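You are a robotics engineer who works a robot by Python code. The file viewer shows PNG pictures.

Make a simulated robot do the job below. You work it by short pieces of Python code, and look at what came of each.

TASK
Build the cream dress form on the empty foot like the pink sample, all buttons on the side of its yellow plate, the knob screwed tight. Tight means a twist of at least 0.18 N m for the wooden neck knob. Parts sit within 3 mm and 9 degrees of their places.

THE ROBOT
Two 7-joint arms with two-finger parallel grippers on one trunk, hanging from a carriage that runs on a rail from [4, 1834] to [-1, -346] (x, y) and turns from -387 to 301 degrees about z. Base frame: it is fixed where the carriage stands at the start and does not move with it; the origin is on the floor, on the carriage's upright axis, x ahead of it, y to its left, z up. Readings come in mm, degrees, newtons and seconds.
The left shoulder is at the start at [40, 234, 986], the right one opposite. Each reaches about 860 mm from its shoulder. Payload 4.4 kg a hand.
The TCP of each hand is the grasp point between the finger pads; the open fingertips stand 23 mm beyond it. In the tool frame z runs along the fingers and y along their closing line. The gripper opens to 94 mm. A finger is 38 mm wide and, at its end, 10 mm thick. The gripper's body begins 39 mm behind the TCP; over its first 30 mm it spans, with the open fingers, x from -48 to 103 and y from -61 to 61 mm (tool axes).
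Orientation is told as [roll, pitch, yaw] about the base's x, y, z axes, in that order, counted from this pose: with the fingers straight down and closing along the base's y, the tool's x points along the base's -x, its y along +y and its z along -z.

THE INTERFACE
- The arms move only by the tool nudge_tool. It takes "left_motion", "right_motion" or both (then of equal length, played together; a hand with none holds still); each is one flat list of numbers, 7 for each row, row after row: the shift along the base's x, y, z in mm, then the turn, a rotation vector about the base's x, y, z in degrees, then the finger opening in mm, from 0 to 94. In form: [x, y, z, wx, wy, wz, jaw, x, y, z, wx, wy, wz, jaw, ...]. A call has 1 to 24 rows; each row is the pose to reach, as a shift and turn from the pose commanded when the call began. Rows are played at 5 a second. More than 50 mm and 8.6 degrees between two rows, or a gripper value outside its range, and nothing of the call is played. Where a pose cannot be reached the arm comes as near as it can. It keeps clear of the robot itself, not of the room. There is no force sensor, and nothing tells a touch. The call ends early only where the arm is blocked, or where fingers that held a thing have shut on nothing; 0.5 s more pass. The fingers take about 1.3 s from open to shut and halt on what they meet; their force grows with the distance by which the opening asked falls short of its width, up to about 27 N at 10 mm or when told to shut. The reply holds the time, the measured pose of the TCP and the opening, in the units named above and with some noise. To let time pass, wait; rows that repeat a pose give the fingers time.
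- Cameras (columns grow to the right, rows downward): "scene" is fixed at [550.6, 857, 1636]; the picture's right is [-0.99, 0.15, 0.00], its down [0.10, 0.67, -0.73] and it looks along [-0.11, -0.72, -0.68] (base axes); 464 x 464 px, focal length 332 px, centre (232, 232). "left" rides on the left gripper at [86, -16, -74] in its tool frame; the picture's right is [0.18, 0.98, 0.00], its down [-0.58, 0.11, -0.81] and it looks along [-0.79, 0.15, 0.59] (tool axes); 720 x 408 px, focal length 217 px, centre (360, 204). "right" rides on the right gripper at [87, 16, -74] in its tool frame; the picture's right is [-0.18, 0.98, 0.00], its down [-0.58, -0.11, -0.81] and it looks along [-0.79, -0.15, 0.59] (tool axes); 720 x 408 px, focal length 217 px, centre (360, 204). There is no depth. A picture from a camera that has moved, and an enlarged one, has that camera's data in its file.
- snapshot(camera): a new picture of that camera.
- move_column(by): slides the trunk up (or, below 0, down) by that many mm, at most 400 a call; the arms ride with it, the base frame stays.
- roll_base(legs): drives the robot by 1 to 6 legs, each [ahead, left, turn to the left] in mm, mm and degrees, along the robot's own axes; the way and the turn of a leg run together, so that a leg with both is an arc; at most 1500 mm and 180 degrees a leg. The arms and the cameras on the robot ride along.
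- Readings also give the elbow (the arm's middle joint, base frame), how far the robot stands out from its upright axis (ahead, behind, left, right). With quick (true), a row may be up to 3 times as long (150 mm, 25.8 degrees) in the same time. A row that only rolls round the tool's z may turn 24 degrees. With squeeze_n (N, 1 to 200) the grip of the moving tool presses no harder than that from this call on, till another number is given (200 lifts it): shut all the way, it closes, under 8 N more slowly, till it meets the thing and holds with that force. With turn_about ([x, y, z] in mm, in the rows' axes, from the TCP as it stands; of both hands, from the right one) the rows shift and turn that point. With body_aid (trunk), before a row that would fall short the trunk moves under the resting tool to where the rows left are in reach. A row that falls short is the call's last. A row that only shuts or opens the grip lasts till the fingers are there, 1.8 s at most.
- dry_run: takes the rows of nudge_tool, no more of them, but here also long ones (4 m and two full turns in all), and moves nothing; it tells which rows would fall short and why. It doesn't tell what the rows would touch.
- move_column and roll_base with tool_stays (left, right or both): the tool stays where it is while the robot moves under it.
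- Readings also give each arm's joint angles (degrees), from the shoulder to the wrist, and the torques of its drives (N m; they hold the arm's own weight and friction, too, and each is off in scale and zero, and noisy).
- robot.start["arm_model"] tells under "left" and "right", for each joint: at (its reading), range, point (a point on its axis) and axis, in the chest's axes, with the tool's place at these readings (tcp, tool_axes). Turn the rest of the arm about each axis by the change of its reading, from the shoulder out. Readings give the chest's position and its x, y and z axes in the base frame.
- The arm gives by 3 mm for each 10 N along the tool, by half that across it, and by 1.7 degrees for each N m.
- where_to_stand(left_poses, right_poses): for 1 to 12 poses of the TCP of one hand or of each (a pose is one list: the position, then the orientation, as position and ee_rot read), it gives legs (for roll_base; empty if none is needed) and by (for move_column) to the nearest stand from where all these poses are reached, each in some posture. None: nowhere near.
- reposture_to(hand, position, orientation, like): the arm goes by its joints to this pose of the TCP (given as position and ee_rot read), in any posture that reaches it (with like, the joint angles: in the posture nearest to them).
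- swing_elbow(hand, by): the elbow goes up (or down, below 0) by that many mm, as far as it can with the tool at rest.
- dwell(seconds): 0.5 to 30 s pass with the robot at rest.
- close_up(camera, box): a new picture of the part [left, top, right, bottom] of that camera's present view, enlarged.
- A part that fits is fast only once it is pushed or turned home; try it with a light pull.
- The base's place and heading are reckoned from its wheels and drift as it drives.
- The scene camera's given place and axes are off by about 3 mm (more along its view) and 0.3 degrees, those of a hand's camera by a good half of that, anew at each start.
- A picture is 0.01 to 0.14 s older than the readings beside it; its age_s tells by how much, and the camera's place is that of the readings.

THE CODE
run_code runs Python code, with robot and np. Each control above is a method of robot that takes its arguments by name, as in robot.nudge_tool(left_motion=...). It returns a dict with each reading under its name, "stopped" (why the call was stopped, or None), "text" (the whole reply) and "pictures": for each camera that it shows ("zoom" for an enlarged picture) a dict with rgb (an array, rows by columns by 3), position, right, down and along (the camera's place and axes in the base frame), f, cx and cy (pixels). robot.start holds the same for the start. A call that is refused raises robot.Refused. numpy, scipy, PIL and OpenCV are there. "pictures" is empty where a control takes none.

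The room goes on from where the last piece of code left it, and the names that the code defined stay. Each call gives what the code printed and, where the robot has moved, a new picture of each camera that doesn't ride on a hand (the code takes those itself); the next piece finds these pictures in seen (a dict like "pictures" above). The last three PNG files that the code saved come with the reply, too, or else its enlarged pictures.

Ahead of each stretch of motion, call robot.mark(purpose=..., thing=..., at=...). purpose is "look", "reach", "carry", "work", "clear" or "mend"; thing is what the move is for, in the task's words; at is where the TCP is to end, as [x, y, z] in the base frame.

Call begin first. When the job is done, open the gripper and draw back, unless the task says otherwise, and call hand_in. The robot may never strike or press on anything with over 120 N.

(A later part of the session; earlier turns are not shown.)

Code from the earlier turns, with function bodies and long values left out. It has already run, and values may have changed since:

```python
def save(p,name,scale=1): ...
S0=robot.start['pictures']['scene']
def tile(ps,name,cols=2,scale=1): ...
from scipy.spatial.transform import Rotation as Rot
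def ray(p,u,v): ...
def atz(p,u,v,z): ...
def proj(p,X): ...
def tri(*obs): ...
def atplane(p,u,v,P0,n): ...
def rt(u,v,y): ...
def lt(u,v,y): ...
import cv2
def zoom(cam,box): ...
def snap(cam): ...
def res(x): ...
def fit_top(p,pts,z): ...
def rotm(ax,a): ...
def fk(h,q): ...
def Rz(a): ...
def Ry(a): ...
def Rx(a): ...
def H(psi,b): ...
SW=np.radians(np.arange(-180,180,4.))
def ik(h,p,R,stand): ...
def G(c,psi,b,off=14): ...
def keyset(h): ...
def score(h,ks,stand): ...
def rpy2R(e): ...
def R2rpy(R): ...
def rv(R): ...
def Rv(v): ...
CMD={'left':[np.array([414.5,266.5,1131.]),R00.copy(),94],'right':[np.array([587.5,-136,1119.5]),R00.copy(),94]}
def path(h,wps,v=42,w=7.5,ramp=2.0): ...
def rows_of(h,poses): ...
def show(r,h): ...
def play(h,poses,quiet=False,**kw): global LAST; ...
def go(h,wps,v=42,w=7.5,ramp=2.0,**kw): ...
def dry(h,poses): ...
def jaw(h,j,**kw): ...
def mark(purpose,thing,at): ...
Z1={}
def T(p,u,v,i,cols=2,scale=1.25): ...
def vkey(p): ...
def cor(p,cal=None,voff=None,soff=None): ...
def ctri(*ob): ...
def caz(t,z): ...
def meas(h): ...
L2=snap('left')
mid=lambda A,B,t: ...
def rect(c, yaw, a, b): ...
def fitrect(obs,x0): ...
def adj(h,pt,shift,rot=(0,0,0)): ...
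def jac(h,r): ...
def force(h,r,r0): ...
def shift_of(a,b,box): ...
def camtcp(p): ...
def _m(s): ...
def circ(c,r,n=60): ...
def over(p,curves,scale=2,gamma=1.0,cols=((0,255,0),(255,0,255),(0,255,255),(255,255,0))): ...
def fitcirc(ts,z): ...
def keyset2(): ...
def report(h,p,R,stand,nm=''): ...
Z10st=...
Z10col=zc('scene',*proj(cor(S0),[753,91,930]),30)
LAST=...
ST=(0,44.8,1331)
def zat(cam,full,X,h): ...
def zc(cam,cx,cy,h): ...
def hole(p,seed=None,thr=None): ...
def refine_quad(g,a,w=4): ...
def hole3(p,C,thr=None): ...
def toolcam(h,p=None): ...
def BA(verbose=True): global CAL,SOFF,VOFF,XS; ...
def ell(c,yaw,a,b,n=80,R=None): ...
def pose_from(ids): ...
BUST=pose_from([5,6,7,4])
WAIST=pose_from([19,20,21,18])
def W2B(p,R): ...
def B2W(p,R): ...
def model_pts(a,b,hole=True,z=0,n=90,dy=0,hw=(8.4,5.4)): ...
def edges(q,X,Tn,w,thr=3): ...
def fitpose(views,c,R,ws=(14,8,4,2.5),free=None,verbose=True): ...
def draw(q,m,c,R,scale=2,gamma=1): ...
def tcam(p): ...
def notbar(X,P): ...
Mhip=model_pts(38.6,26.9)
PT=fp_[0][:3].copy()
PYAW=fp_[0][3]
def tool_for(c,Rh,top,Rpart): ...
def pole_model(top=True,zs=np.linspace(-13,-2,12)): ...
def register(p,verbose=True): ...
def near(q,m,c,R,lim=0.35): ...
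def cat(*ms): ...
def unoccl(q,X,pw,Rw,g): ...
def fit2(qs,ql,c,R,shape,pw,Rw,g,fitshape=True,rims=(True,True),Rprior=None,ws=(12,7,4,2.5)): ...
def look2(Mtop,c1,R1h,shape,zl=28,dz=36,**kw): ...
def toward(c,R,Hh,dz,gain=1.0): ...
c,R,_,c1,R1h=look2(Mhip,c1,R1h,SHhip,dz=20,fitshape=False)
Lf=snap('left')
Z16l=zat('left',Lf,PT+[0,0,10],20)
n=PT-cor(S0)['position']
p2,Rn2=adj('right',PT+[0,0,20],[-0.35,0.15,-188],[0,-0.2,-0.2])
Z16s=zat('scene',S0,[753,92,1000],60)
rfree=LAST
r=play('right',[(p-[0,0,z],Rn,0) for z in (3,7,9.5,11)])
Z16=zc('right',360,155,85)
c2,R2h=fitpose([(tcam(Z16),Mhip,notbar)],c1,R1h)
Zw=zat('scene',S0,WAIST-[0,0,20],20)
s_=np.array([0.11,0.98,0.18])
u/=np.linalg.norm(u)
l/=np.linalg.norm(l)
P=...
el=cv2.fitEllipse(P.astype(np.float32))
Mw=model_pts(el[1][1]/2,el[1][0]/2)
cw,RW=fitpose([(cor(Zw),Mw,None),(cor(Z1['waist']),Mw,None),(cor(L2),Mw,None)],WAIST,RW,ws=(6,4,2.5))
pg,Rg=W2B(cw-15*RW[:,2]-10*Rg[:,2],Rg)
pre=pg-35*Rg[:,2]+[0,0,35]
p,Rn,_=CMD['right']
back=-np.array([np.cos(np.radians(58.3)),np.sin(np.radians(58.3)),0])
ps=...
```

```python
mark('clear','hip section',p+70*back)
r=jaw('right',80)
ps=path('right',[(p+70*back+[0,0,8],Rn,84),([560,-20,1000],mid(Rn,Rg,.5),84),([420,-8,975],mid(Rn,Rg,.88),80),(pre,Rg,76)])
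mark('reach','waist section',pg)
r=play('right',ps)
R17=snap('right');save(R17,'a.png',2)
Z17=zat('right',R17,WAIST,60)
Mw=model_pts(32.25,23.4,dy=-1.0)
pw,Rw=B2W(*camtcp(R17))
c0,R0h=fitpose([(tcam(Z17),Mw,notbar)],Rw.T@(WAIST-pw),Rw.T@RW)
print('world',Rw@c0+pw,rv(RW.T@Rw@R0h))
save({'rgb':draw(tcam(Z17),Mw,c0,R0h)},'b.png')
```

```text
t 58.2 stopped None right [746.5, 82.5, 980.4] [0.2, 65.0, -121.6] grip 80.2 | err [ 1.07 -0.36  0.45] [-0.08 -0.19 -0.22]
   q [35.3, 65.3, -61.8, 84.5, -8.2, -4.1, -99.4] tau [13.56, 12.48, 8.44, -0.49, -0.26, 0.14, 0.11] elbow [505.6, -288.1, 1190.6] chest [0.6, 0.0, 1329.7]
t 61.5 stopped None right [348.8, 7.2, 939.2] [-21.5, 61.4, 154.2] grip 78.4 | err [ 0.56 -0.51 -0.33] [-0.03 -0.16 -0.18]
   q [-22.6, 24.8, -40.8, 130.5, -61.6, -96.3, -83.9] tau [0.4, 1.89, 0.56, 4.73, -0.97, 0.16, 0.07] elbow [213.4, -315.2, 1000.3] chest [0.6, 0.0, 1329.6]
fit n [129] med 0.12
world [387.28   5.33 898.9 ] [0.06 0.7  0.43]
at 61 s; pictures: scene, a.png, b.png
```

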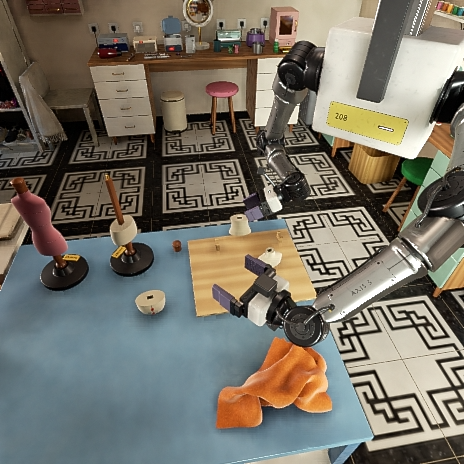

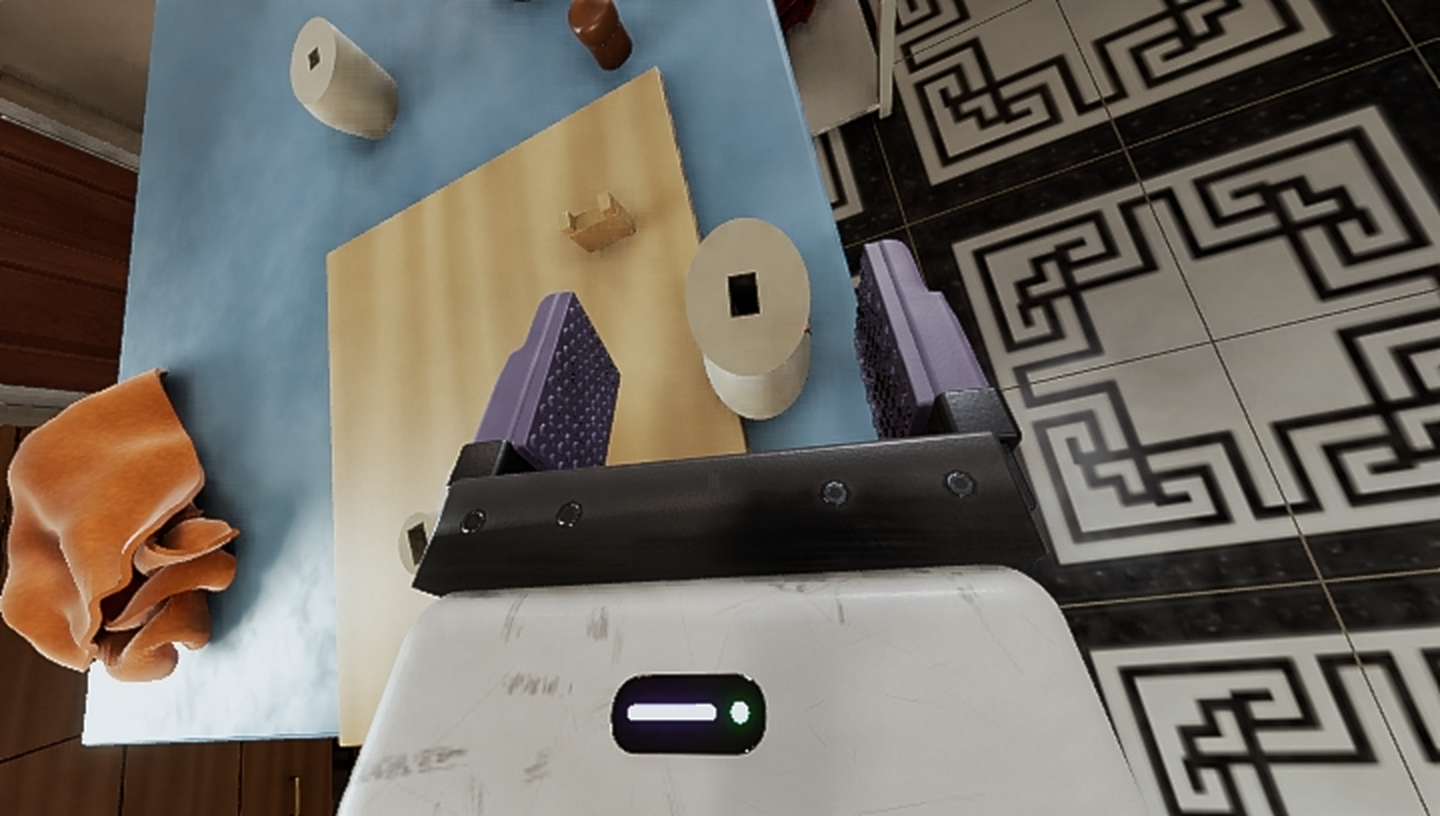

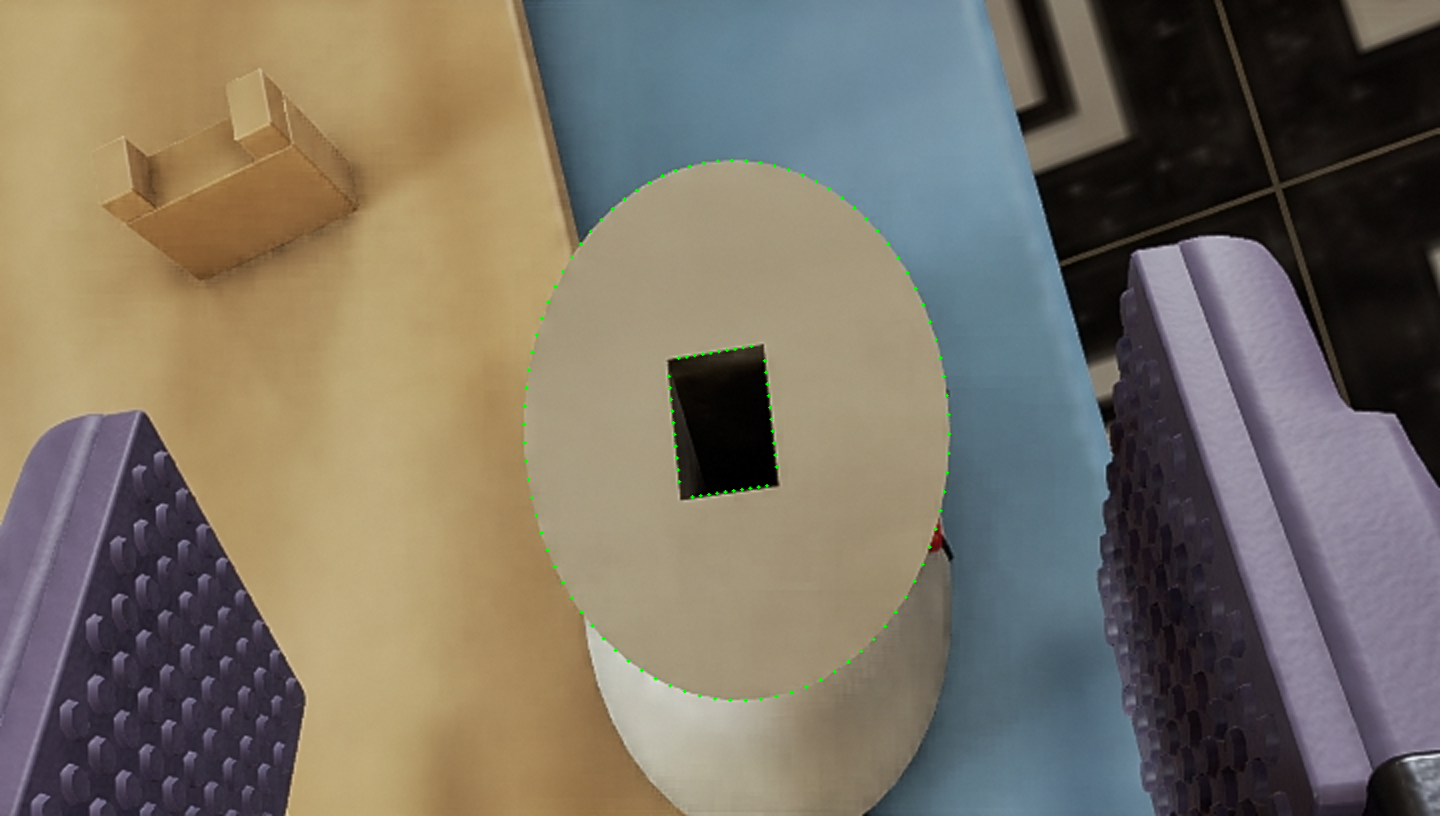

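```python
Zk17=zc('right',300,18,18)
def rel(h,prel,Rrel):
    p,R,_=CMD[h];return p+R@prel,R@Rrel
Rr=R0h@H(0,25);pr=c0+R0h@[0,-1,-15]-10*Rr[:,2]
pg,Rg=rel('right',pr,Rr);print(pg)
r=go('right',[(pg-12*Rg[:,2]+[0,0,9],Rg,70),(pg,Rg,66)],v=22)
Z18=zc('right',360,155,85);c0,R0h=fitpose([(tcam(Z18),Mw,notbar)],Rr.T@(c0-pr),Rr.T@R0h)
print('top centre in tool',c0+R0h@[0,-1,0],rv(R0h@H(0,25)))
save({'rgb':draw(tcam(Z18),Mw,c0,R0h)},'a.png')
if abs((c0+R0h@[0,-1,0])[1])<1.5:
    r=jaw('right',0)
    Z19=zc('right',360,155,85);c1,R1h=fitpose([(tcam(Z19),Mw,notbar)],c0,R0h);print(c1,rv(R0h.T@R1h))
    save({'rgb':draw(tcam(Z19),Mw,c1,R1h)},'a.png');save(zat('scene',S0,WAIST-[0,0,20],25),'b.png',2)
```

```text
[378.93   7.33 889.55]
t 62.9 stopped None right [381.1, 7.0, 889.8] [-20.8, 60.5, 155.6] grip 67.2 | err [ 2.17 -0.33  0.25] [-0.26 -0.05 -0.07]
   q [-21.1, 26.7, -37.8, 121.8, -56.3, -89.5, -77.4] tau [1.37, 2.43, 1.64, 4.55, -0.97, -0.01, 0.03] elbow [227.6, -315.9, 1001.8] chest [0.7, -0.1, 1329.6]
fit n [113] med 0.24
top centre in tool [13.33  0.3   3.6 ] [-0.34  0.45  0.31]
t 64.7 stopped None right [381.2, 7.1, 889.8] [-21.1, 60.6, 155.6] grip 46.2 | err [ 2.27 -0.23  0.25] [-0.16 -0.2   0.2 ]
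   q [-21.1, 26.7, -37.8, 121.8, -56.3, -89.5, -77.4] tau [1.03, 2.86, 1.37, 4.44, -1.09, -0.07, 0.09] elbow [227.6, -315.9, 1001.8] chest [0.6, 0.0, 1329.6]
fit n [114] med 0.25
[13.52 -1.12  3.43] [-0.85 -0.04  0.29]
at 65 s; pictures: scene, a.png, b.png
```

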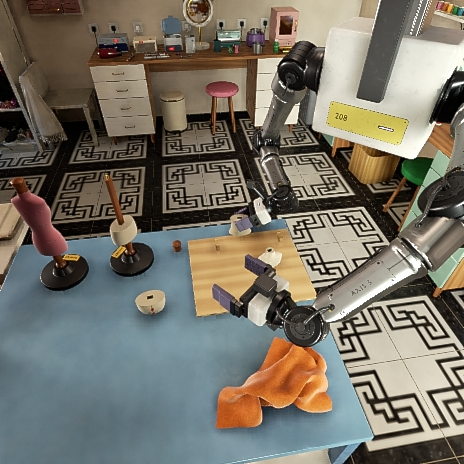

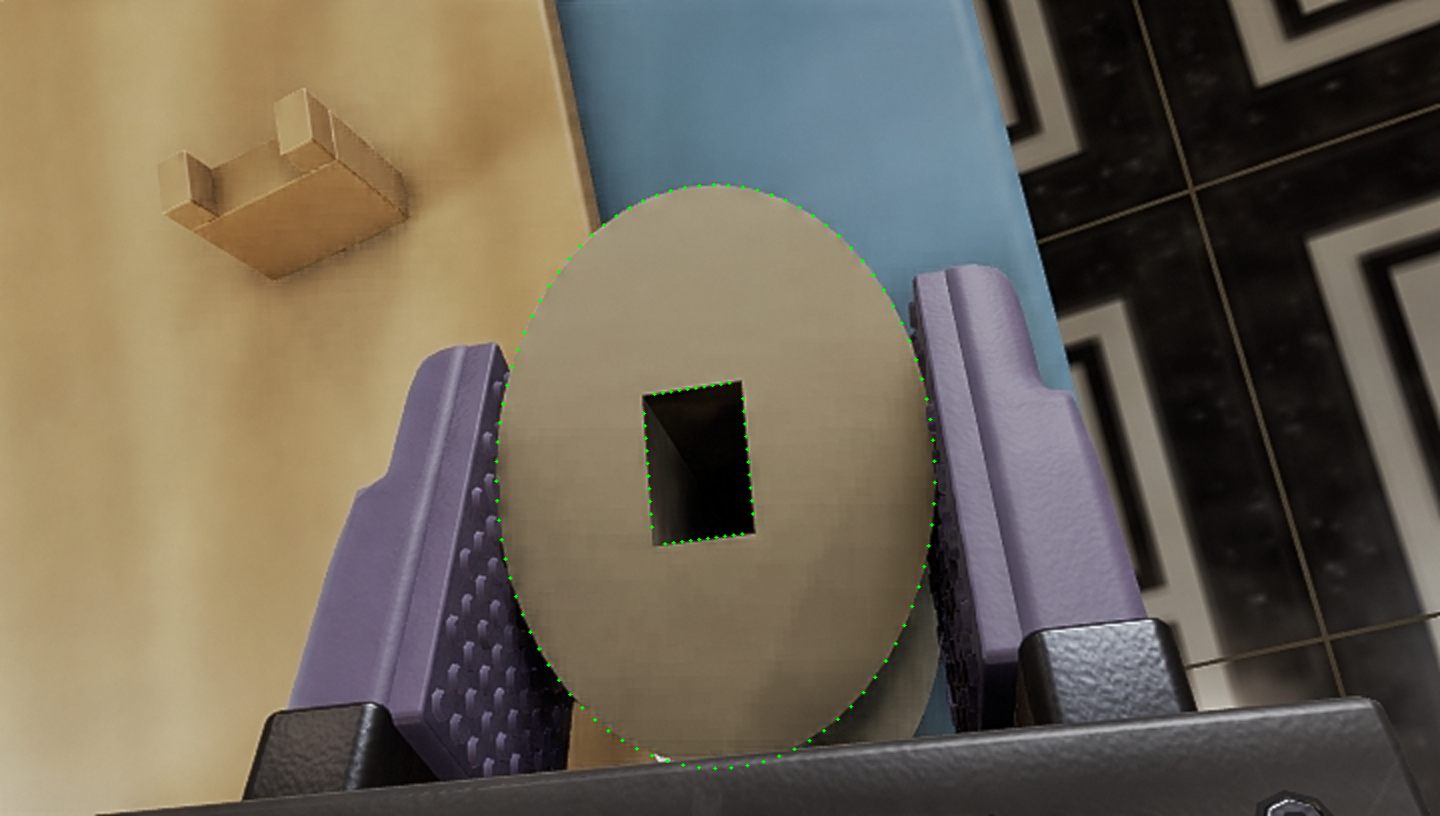

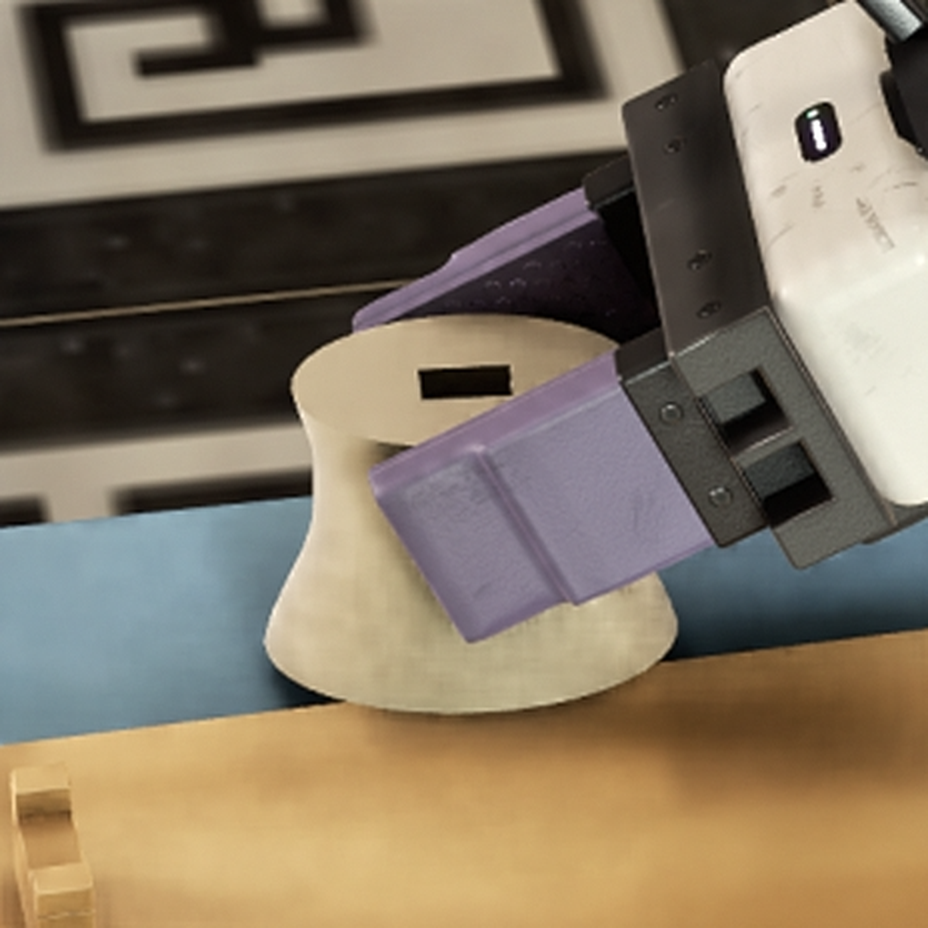

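```python
def pole_model_s():
    C=rect([0,0,0],0,15.65,9.61);P=[];Tn=[]
    for i in (1,3):
        for z in np.linspace(-25,-2,12): P.append(C[i]+[0,0,z]);Tn.append([0,0,1])
    for s in np.linspace(.1,.35,6): P.append(C[3]+(C[0]-C[3])*s);Tn.append([1,0,0])
    for s in np.linspace(.15,.6,6): P.append(C[1]+(C[0]-C[1])*s);Tn.append([0,1,0])
    return np.array(P,float),np.array(Tn,float),np.zeros(len(P))
PT0=PT.copy();PYAW0=PYAW
cref,Rref=fitpose([(cor(Z10st),pole_model_s(),None)],PT0,Rz(PYAW0),ws=(6,4,2.5),free=[0,1,5])
def update_pole():
    global PT,PYAW
    z=zat('scene',S0,PT0+[0,0,4],16)
    c,R=fitpose([(cor(z),pole_model_s(),None)],PT0,Rz(PYAW0),ws=(10,6,4,2.5),free=[0,1,5])
    u0=proj(cor(Z10st),PT0);x,y=u0.astype(int);sh=shift_of(Z10st,z,(x-22,y-35,x+22,y+60))
    print('pole top moved',c-cref,rv(R@Rref.T),'by template',atz(cor(z),*(u0+sh[:2]),PT0[2])-PT0,sh[2].round(2))
    PT=(PT0+c-cref+atz(cor(z),*(u0+sh[:2]),PT0[2]))/2;PYAW=PYAW0+rv(R@Rref.T)[2]*0.5
    return z
update_pole()
ph,Rh=tool_for(c1,R1h,PT+[-1.5,-1.3,13.6+8+55],Rz(PYAW))
p,R,_=CMD['right']
ps=path('right',[(p+[3,0,40],R,0),([470,20,1060],mid(R,Rh,.35),0),([630,60,1200],mid(R,Rh,.82),0),(ph+[-38,-8,16],Rh,0),(ph,Rh,0)])
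if dry('right',ps) and dry('right',ps+[(ph-[0,0,z],Rh,0) for z in range(30,190,30)]):
    mark('carry','waist section',ph-[0,0,172])
    r=play('right',ps)
    c,R,SHw,c1,R1h=look2(Mw,c1,R1h,[32.25,23.4,39.08,26.9,55,-1,0],dz=38,zl=30,fitshape=[.3,.3,3,3,.1,.3,3])
```

```text
fit n [36] med 0.24
fit n [36] med 0.22
pole top moved [-0.08  0.07  0.  ] [0.   0.   0.11] by template [-0.08  0.05  0.  ] 0.95
dry: 16 right hand would fall short: row 6, 7, 8, 9, 10, 11, 12 (row 6: joint 4 at its end (1 is at the shoulder); short by 35.0 mm and 5.0 degrees; another posture of the arm reaches the last pose; with body_aid the robot looks for a place from which the rows are in reach)
at 65 s; pictures: scene, 185_zoom.png
```

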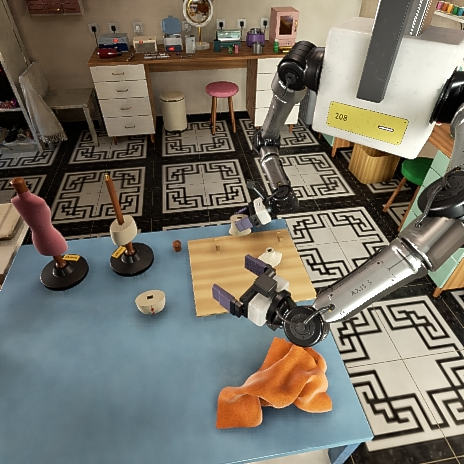

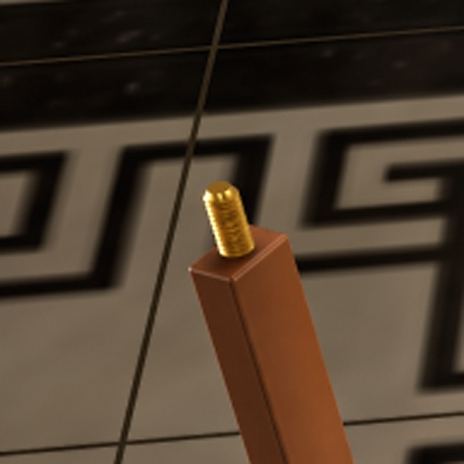

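```python
p,R,_=CMD['right']
ps=path('right',[(p+[4,1,35],R,0),([520,70,1000],mid(R,Rh,.38),0),([645,115,1145],mid(R,Rh,.8),0),(ph+[-48,14,14],Rh,0),(ph,Rh,0)])
for q_ in ps: print(q_[0],ik('right',q_[0],q_[1],ST)[0][0,3].round(0))
if dry('right',ps) and dry('right',ps+[(ph-[0,0,z],Rh,0) for z in range(30,190,30)]):
    mark('carry','waist section',ph-[0,0,172])
    r=play('right',ps)
    c,R,SHw,c1,R1h=look2(Mw,c1,R1h,[32.25,23.4,39.08,26.9,55,-1,0],dz=38,zl=30,fitshape=[.3,.3,3,3,.1,.3,3])
```

```text
[379.29   7.42 899.66] 124.0
[384.35   8.79 928.73] 129.0
[411.2   20.69 952.68] 132.0
[445.57  36.75 966.79] 132.0
[480.5   52.88 979.43] 131.0
[514.3   67.7  995.95] 130.0
[ 543.85   80.18 1020.61] 129.0
[ 570.53   92.5  1048.47] 128.0
[ 595.47  103.38 1078.45] 127.0
[ 619.5   111.45 1110.02] 125.0
[ 643.25  114.98 1142.59] 122.0
[ 662.06  112.29 1178.2 ] 119.0
[ 678.89  105.5  1214.36] 117.0
[ 710.77   94.3  1229.98] 110.0
[ 738.67   86.21 1221.47] 104.0
[ 747.3    83.73 1216.8 ] 102.0
dry: 16 every row is in reach
dry: 22 every row is in reach
t 68.4 stopped None right [747.9, 83.2, 1216.4] [-1.7, 64.5, -122.7] grip 46.2 | err [ 0.6  -0.53 -0.4 ] [ 0.    0.02 -0.05]
   q [40.4, 75.2, -37.9, 102.0, 68.5, -31.8, -166.8] tau [13.67, 12.4, 10.25, -0.79, -0.36, 0.97, 0.12] elbow [511.1, -324.6, 1261.0] chest [0.6, 0.0, 1329.6]
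fit n [115] med 0.13
in hand [13.32 -1.12  3.65] by hand cam: bottom-pole [-1.94 -2.05 21.58] [ 0.06  0.24 -0.2 ]
register px [0.32 2.51] 0.19
n [88, 34, 129, 13] med 0.13 shape [31.98 23.42 38.92 27.03 54.98 -1.04  0.24]
bottom-pole [ 0.36 -1.01 19.98] rot err [ 0.61 -0.66  0.09]
at 68 s; pictures: scene, a.png, b.png
```

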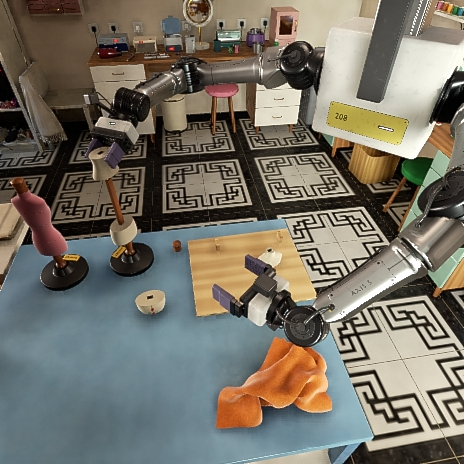

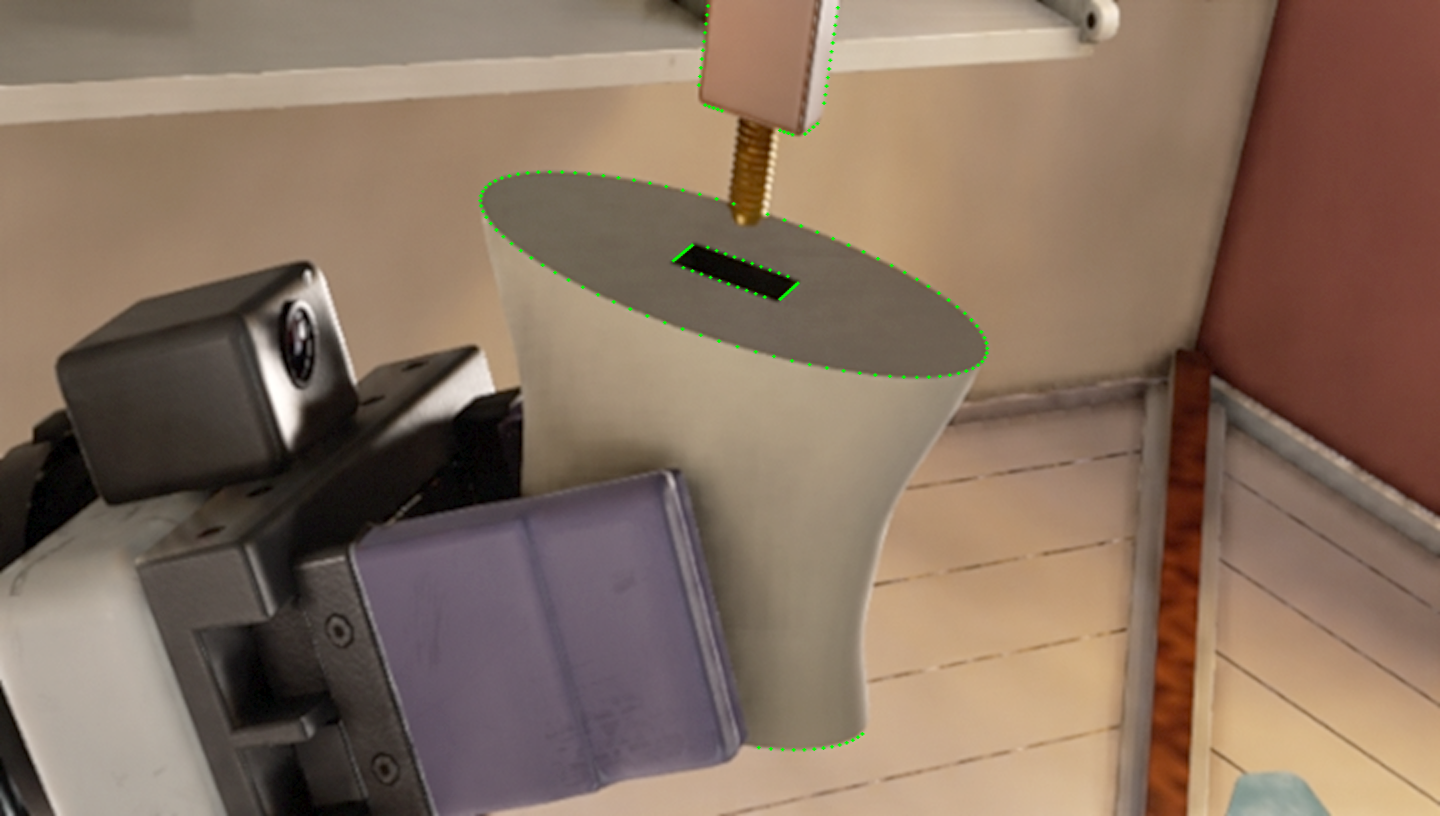

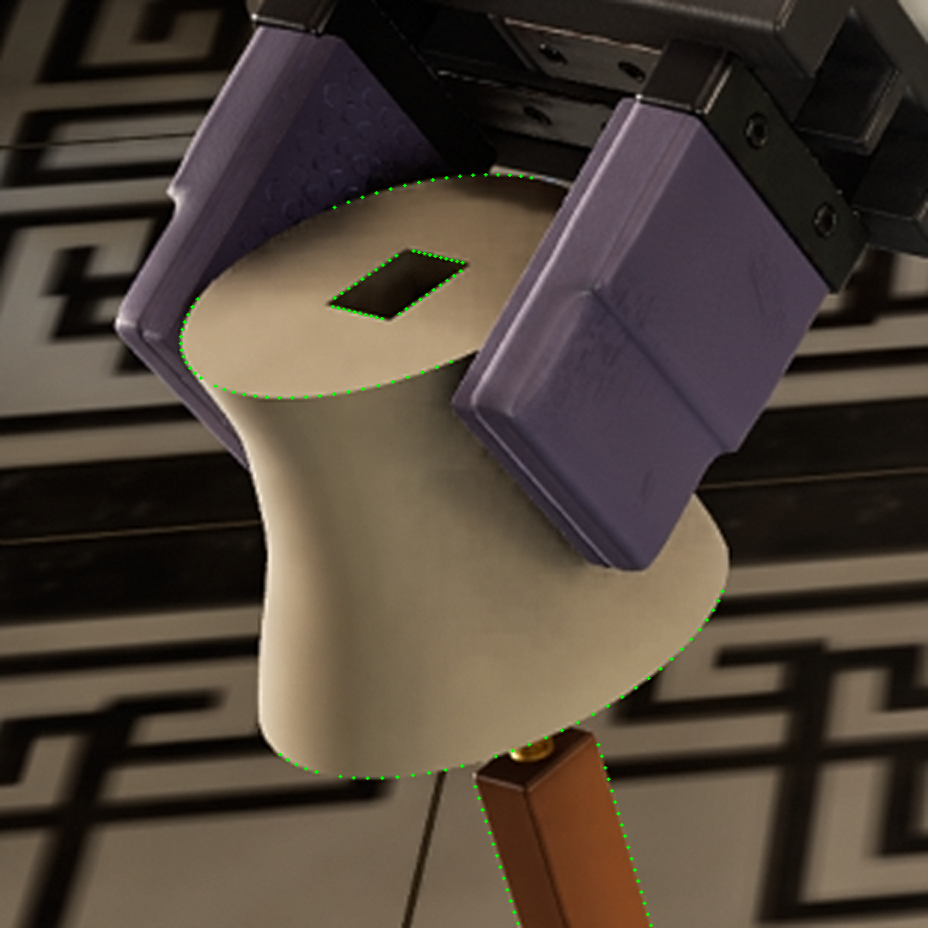

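```python
Mw=model_pts(32.0,23.5,dy=-1.0)
p,Rn=toward(c,R,SHw[4],2.6)
r=go('right',[(p,Rn,0)],v=8,ramp=1);rfree=r
c,R,_,c1,R1h=look2(Mw,c1,R1h,SHw,dz=24,zl=30,fitshape=False)
```

```text
t 69.6 stopped None right [748.0, 85.1, 1199.4] [-2.3, 63.7, -123.2] grip 46.2 | err [ 0.54 -0.14 -0.17] [0.09 0.02 0.08]
   q [39.3, 74.4, -38.6, 101.3, 67.7, -30.9, -166.7] tau [13.19, 13.32, 10.12, -0.46, -0.21, 1.04, 0.07] elbow [508.6, -324.5, 1250.5] chest [0.6, 0.0, 1329.6]
fit n [115] med 0.13
in hand [13.19 -1.16  3.66] by hand cam: bottom-pole [-1.84 -0.01  2.57] [ 0.16  0.15 -0.03]
register px [0.16 2.57] 0.22
n [91, 33, 123, 13] med 0.11 shape [31.98 23.42 38.92 27.03 54.98 -1.04  0.24]
bottom-pole [0.07 0.95 2.55] rot err [ 0.17 -0.02  0.13]
at 70 s; pictures: scene, a.png, b.png
```

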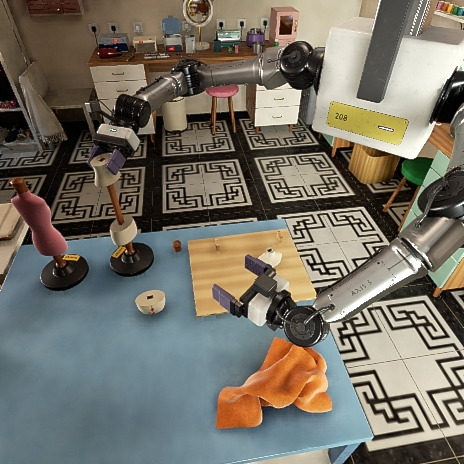

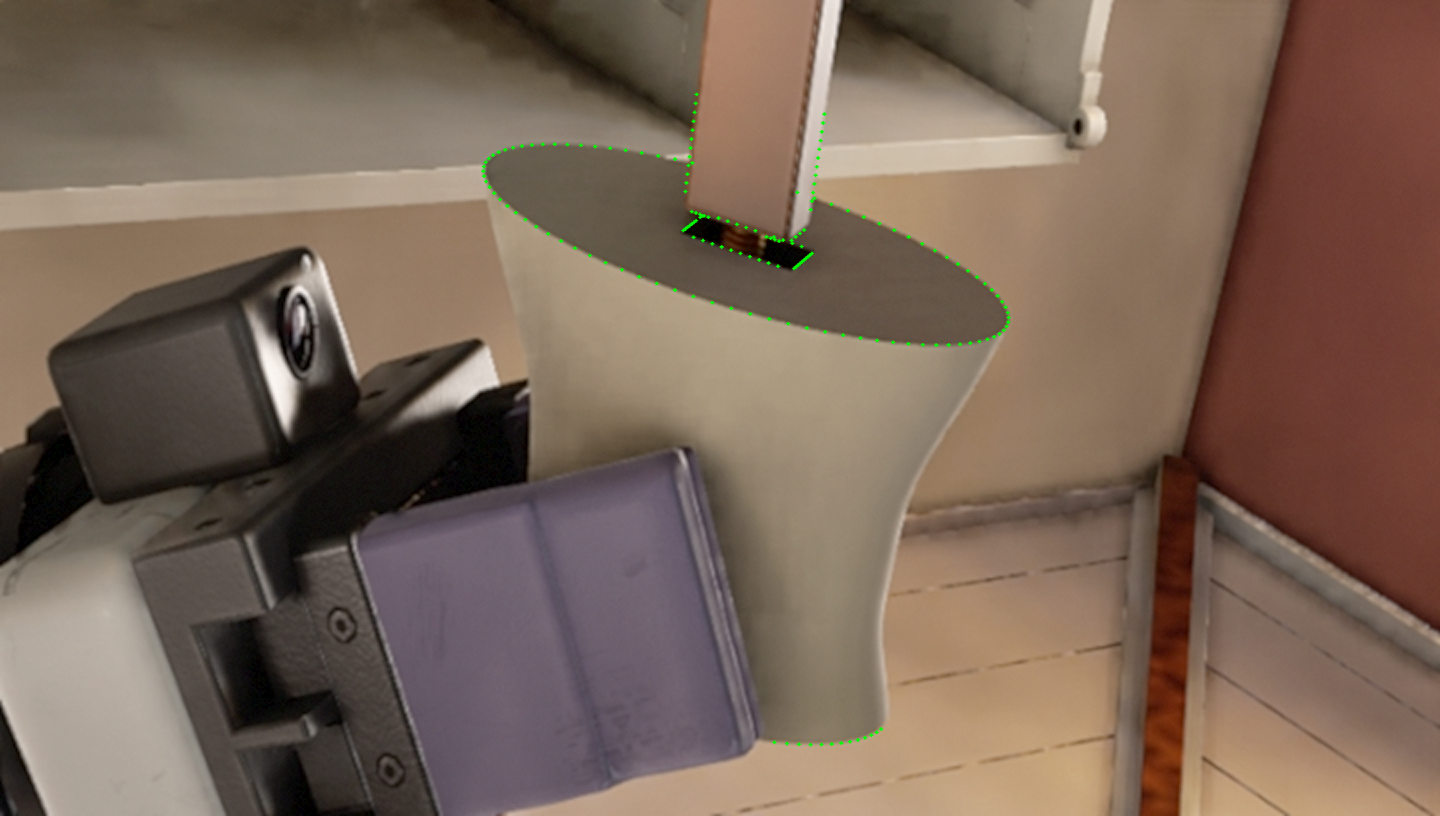

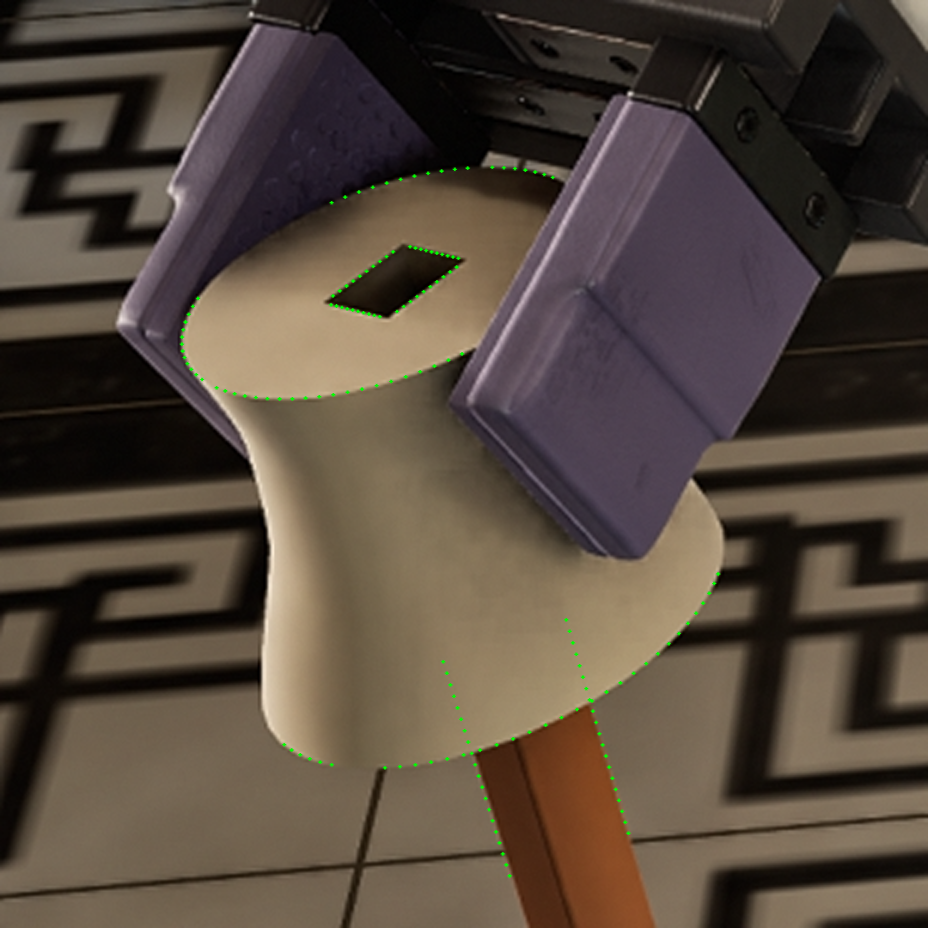

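```python
p,Rn,_=CMD['right'];p=p+[-0.07,-0.8,0]
r=play('right',[(p-[0,0,z],Rn,0) for z in (0.6,1.8,3.5,5.5,7.5)])
f=force('right',r,rfree);print(f)
Lf=snap('left');Z16l=zat('left',Lf,PT+[0,0,10],20);save(Z16l,'a.png',1.5)
Z16=zc('right',360,155,85);c2,R2h=fitpose([(tcam(Z16),Mw,notbar)],c1,R1h);print(c2-c1,rv(R1h.T@R2h))
if f[2]>-3 and np.linalg.norm(c2-c1)<0.6 and np.linalg.norm(rv(R1h.T@R2h))<1.2:
    p,Rn,_=CMD['right']
    r=go('right',[(p+[-0.25,0,-140],Rn,0)],v=16,ramp=3);rfree=r
    p,Rn,_=CMD['right']
    r=play('right',[(p-[0,0,z],Rn,0) for z in (3,6,8,9)]);print(force('right',r,rfree))
    Z16=zc('right',360,155,85);c2,R2h=fitpose([(tcam(Z16),Mw,notbar)],c1,R1h);print(c2-c1,rv(R1h.T@R2h))
    save(zat('scene',S0,[753,92,1000],60),'b.png',2.5)
```

```text
t 70.9 stopped None right [747.6, 83.9, 1191.7] [-2.3, 63.8, -123.1] grip 46.2 | err [ 0.21 -0.54 -0.37] [ 0.17 -0.04  0.18]
   q [38.6, 74.4, -38.8, 101.1, 67.1, -30.0, -166.5] tau [12.89, 12.77, 10.09, -1.14, -0.26, 1.1, 0.12] elbow [511.1, -325.0, 1252.6] chest [0.6, 0.0, 1329.6]
[ 2.7   1.98 -1.03  0.06  0.04  0.  ]
fit n [116] med 0.17
[-0.02 -0.    0.01] [ 0.   -0.06 -0.1 ]
t 73.6 stopped None right [747.7, 83.2, 1053.0] [-2.2, 63.8, -123.1] grip 46.2 | err [ 0.56 -1.24  0.93] [ 0.15 -0.08  0.09]
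   q [37.8, 70.2, -56.7, 92.2, 49.9, -11.3, -153.8] tau [13.59, 13.08, 9.71, -0.11, -0.3, 0.92, 0.12] elbow [513.4, -307.0, 1221.9] chest [0.6, 0.0, 1329.4]
t 74.7 stopped None right [747.5, 84.5, 1045.3] [-2.1, 63.8, -123.0] grip 46.2 | err [0.36 0.06 2.23] [ 0.12 -0.11  0.1 ]
   q [37.1, 69.7, -56.6, 91.5, 49.2, -10.5, -153.7] tau [12.33, 11.93, 7.39, -0.55, -0.08, 0.43, 0.16] elbow [509.5, -304.6, 1217.6] chest [0.9, -0.1, 1329.5]
[ 0.84  1.28 -4.23 -0.03  0.16  0.1 ]
fit n [85] med 0.13
[-0.2   0.05  0.13] [ 0.72 -0.33 -0.54]
at 75 s; pictures: scene, a.png, b.png
```

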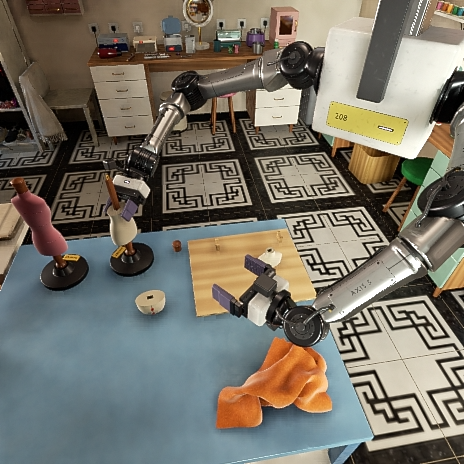

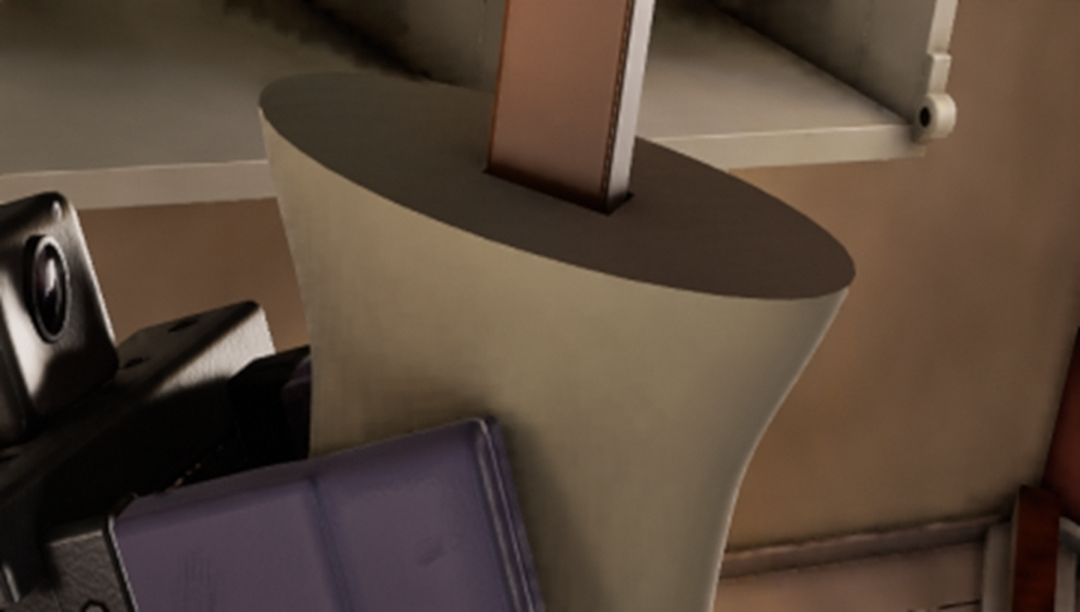

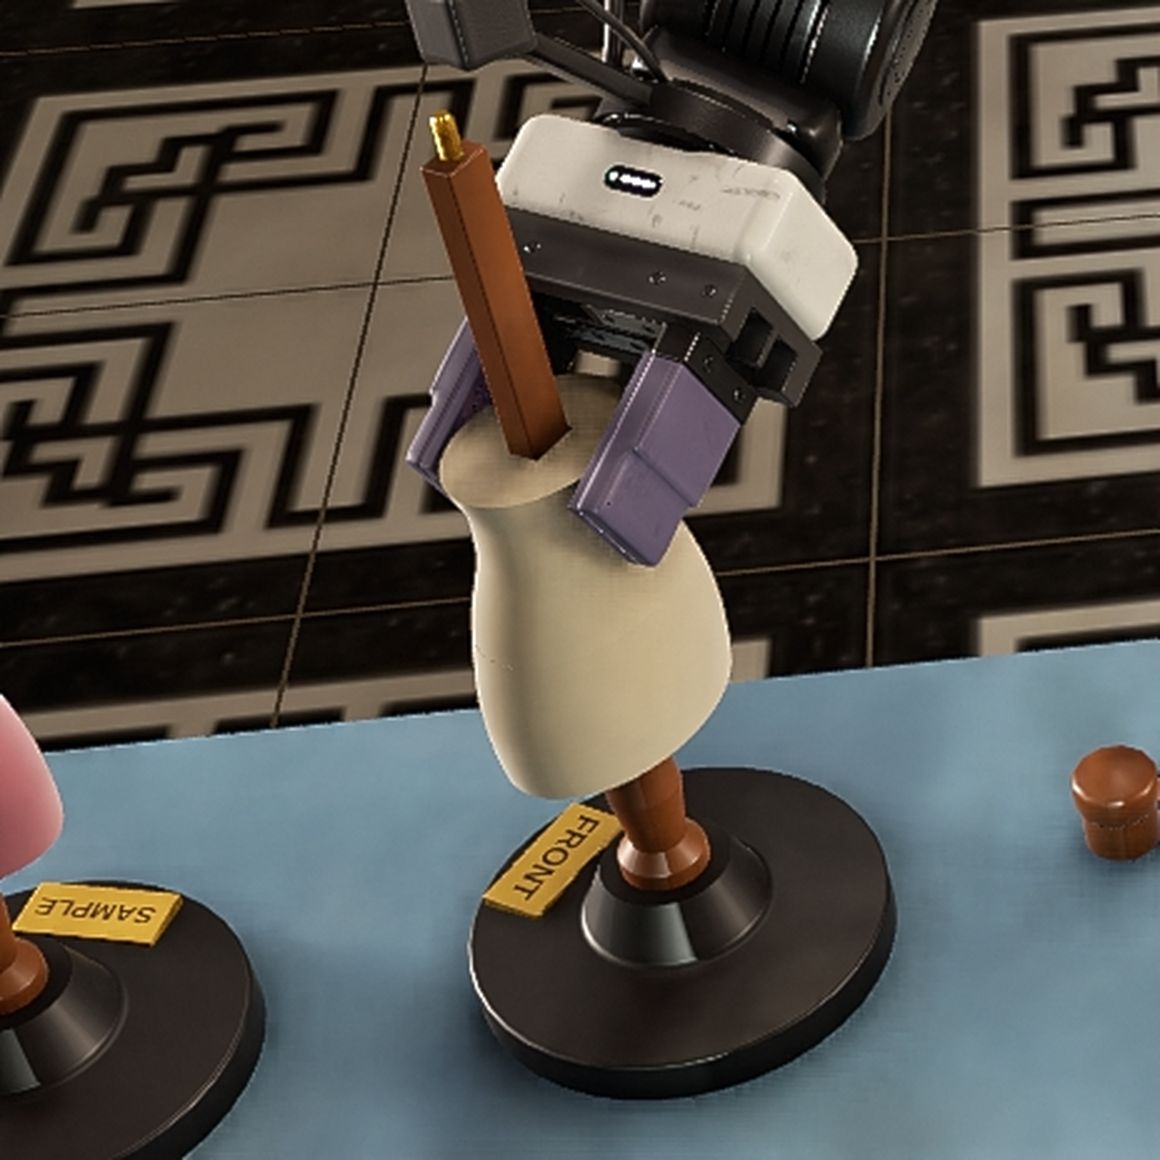

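```python
from scipy.spatial import cKDTree
def boxpts(lo,hi,d=6):
    g=np.stack(np.meshgrid(*[np.linspace(l,h,max(2,int((h-l)/d)+1)) for l,h in zip(lo,hi)]),-1).reshape(-1,3)
    return g[(np.isclose(g,lo)|np.isclose(g,hi)).any(1)]
def handpts(g): return np.vstack([boxpts([-20,g/2,-45],[20,g/2+14,5]),boxpts([-20,-g/2-14,-45],[20,-g/2,5]),boxpts([-19,g/2,5],[19,g/2+10,23]),boxpts([-19,-g/2-10,5],[19,-g/2,23]),boxpts([-28,-47,-100],[28,47,-39]),boxpts([-48,-22,-95],[-28,22,-48]),boxpts([-36,-36,-125],[36,36,-95]),boxpts([76,-4,-104],[118,38,-63]),boxpts([30,0,-110],[85,25,-85])])
def formtree(ztop):
    zs=[949,965,999,1020,1036,1054,1080,1099,1125,1140,1154];A=[43,43.5,39,32,29.5,32,38,40,41,16,14];B=[29.3,30,27,23,21.5,23.5,33,25,20,14,13]
    P=[ell([*PT[:2],z],PYAW,np.interp(z,zs,A),np.interp(z,zs,B),50) for z in np.arange(949,ztop+.1,3)]
    P+=[boxpts([-8,-5,880],[8,5,1151],3)@Rz(PYAW).T+[*PT[:2],0],circ([*PT[:2],1164.6],3),circ([*PT[:2],858],70),circ([*PT[:2],880],21)]+[circ([*PT[:2],z],14) for z in range(880,950,5)]
    P+=[circ([954,115,z],44) for z in range(950,1190,8)]
    return cKDTree(np.vstack(P))
def clear(ps,ztop):
    tr=formtree(ztop);out=[]
    for p,R,j in ps:
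        p,R=B2W(p,R);w=p-162*R[:,2];out.append((round(tr.query(handpts(j)@R.T+p)[0].min()),round(tr.query(w)[0]-62)))
    print('clearance hand,wrist',out)
RB=Rz(188.5)
Rg=H(98.5,56);pg,Rg=W2B(BUST-Rg@[7,0,11],Rg);pre=pg+[-2,0,48]
p,Rn,_=CMD['right'];CMD['right'][2]=76
ps=path('right',[(p+62*back+[-8,0,12],Rn,80),([625,75,1055],mid(Rn,Rg,.35),88),([628,200,1010],mid(Rn,Rg,.8),94),(pre,Rg,94)]);CMD['right'][2]=0
clear(ps+[(pg,Rg,94)],1054)
Rh=H(PYAW-90,56);ph,Rh=W2B(PT+[0,0,13.6+8+45]-Rh@[7,0,11],Rh)
sv=list(CMD['right']);CMD['right']=[pg,Rg,80]
ps2=path('right',[(pg+[-2,0,40],Rg,80),([655,250,1060],mid(Rg,Rh,.3),80),([690,170,1215],mid(Rg,Rh,.75),80),(ph+[-15,20,14],Rh,80),(ph,Rh,80)],w=8.3);CMD['right']=sv
ps3=[(ph-[0,0,z],Rh,80) for z in (30,60,90,119)]
clear(ps2+ps3,1054)
dry('right',ps+[(pg,Rg,94)]);dry('right',ps+[(pg,Rg,94)]+ps2+ps3)
```

```text
clearance hand,wrist [(13, 85), (16, 114), (27, 144), (23, 154), (37, 157), (43, 133), (47, 99), (50, 73), (59, 56), (57, 47), (53, 30), (56, 20), (57, 18), (49, 15)]
clearance hand,wrist [(51, 17), (55, 17), (59, 35), (69, 56), (83, 71), (95, 88), (99, 103), (98, 117), (97, 131), (94, 146), (82, 160), (70, 172), (62, 181), (58, 187), (59, 189), (63, 190), (64, 188), (63, 181), (53, 163), (49, 155), (36, 129), (32, 104), (18, 81), (6, 62)]
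dry: 14 right hand would fall short: row 9, 10, 11, 12, 13, 14 (row 9: joint 3, 7 at its end (1 is at the shoulder); short by 19.0 mm and 4.0 degrees; another posture of the arm reaches the last pose; with body_aid the robot looks for a place from which the rows are in reach)
dry: 24 right hand would fall short: row 6, 7, 8, 9, 10, 11, 12 (row 6: joint 3, 7 at its end (1 is at the shoulder); short by 26.0 mm and 4.0 degrees; another posture of the arm reaches the last pose; with body_aid the robot looks for a place from which the rows are in reach)
at 75 s; pictures: scene
```

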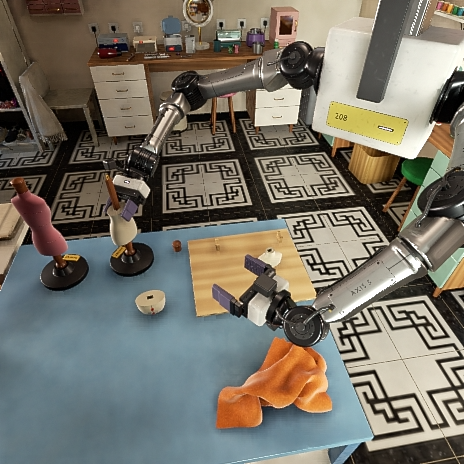

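```python
def FKb(q):
    p,R,P,A=fk('right',q);C=np.array(LAST['chest axes']).T;c=np.array(LAST['chest position']);return C@p+c,Rot.from_matrix(C@R).as_matrix(),P@C.T+c
qn=np.array(LAST['right_joint angles']);p,Rn,_=CMD['right']
Q,E,m=ik('right',p,Rn,ST);i0=np.argmin(np.abs(Q[:,:4]-qn[:4]).sum(1));print(np.degrees(SW[i0%90]),Q[i0],qn,FKb(qn)[0]-p)
for q_ in ps:
    Q,E,m=ik('right',q_[0],q_[1],ST);print(q_[0].round(0),Q[i0%90].round(0),Q[i0%90+90][4:].round(0))
CMD['right'][2]=76
for psi,b in [(58,15),(66,20),(74,20),(74,28),(82,24),(70,12),(50,35),(45,45),(55,48)]:
    R2=H(psi,b)
    pt=path('right',[(p+62*back+[-8,0,12],Rn,80),([625,75,1055],R2,88),([628,200,1010],mid(R2,Rg,.7),94),(pre,Rg,94)])
    print(psi,b,end=' ');dry('right',pt+[(pg,Rg,94)])
CMD['right'][2]=0
```

```text
-92.0 [  37.01   69.54  -56.63   91.4    49.02  -10.63 -153.6 ] [  37.1   69.7  -56.6   91.5   49.2  -10.5 -153.7] [ 1.3  -0.09  0.84]
[ 743.   76. 1045.] [  34.   71.  -53.   93.   50.  -11. -155.] [-130.   11.   25.]
[ 730.   50. 1051.] [  22.   73.  -41.   97.   52.  -11. -157.] [-128.   11.   23.]
[ 700.   32. 1055.] [   6.   75.  -26.  104.   49.  -13. -156.] [-131.   13.   24.]
[ 663.   43. 1055.] [   4.   76.  -25.  110.   52.  -18. -161.] [-128.   18.   19.]
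[ 631.   64. 1055.] [  12.   76.  -33.  114.   53.  -23. -163.] [-127.   23.   17.]
[ 625.   91. 1053.] [  31.   75.  -51.  112.   62.  -26. -172.] [-118.   26.    8.]
[ 626.  129. 1042.] [  48.   70.  -68.  106.   69.  -30. -179.] [-111.   30.    1.]
[ 627.  165. 1028.] [ 57.  64. -77. 100.  75. -32. 174.] [-105.   32.   -6.]
[ 628.  200. 1010.] [ 62.  57. -82.  93.  83. -35. 165.] [-97.  35. -15.]
[639. 230. 988.] [ 64.  51. -85.  83.  89. -37. 156.] [-91.  37. -24.]
[660. 253. 964.] [ 64.  44. -86.  71.  98. -39. 143.] [-82.  39. -37.]
[678. 266. 945.] [ 65.  39. -86.  59. 105. -42. 133.] [-75.  42. -47.]
[684. 271. 939.] [ 65.  37. -86.  55. 107. -43. 129.] [-73.  43. -51.]
58 15 dry: 16 every row is in reach
66 20 dry: 15 every row is in reach
74 20 dry: 14 every row is in reach
74 28 dry: 14 every row is in reach
82 24 dry: 15 every row is in reach
70 12 dry: 15 every row is in reach
50 35 dry: 15 right hand would fall short: row 11, 12, 13, 14, 15 (row 11: joint 7 at its end (1 is at the shoulder); short by 24.0 mm and 4.0 degrees; another posture of the arm reaches the last pose; with body_aid the robot looks for a place from which the rows are in reach)
45 45 dry: 16 right hand would fall short: row 12, 13, 14, 15, 16 (row 12: joint 7 at its end (1 is at the shoulder); short by 25.0 mm and 5.0 degrees; another posture of the arm reaches the last pose; with body_aid the robot looks for a place from which the rows are in reach)
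55 48 dry: 15 right hand would fall short: row 10, 11, 12, 13, 14, 15 (row 10: joint 7 at its end (1 is at the shoulder); short by 6.0 mm and 1.0 degrees; another posture of the arm reaches the last pose; with body_aid the robot looks for a place from which the rows are in reach)
at 75 s; pictures: scene
```

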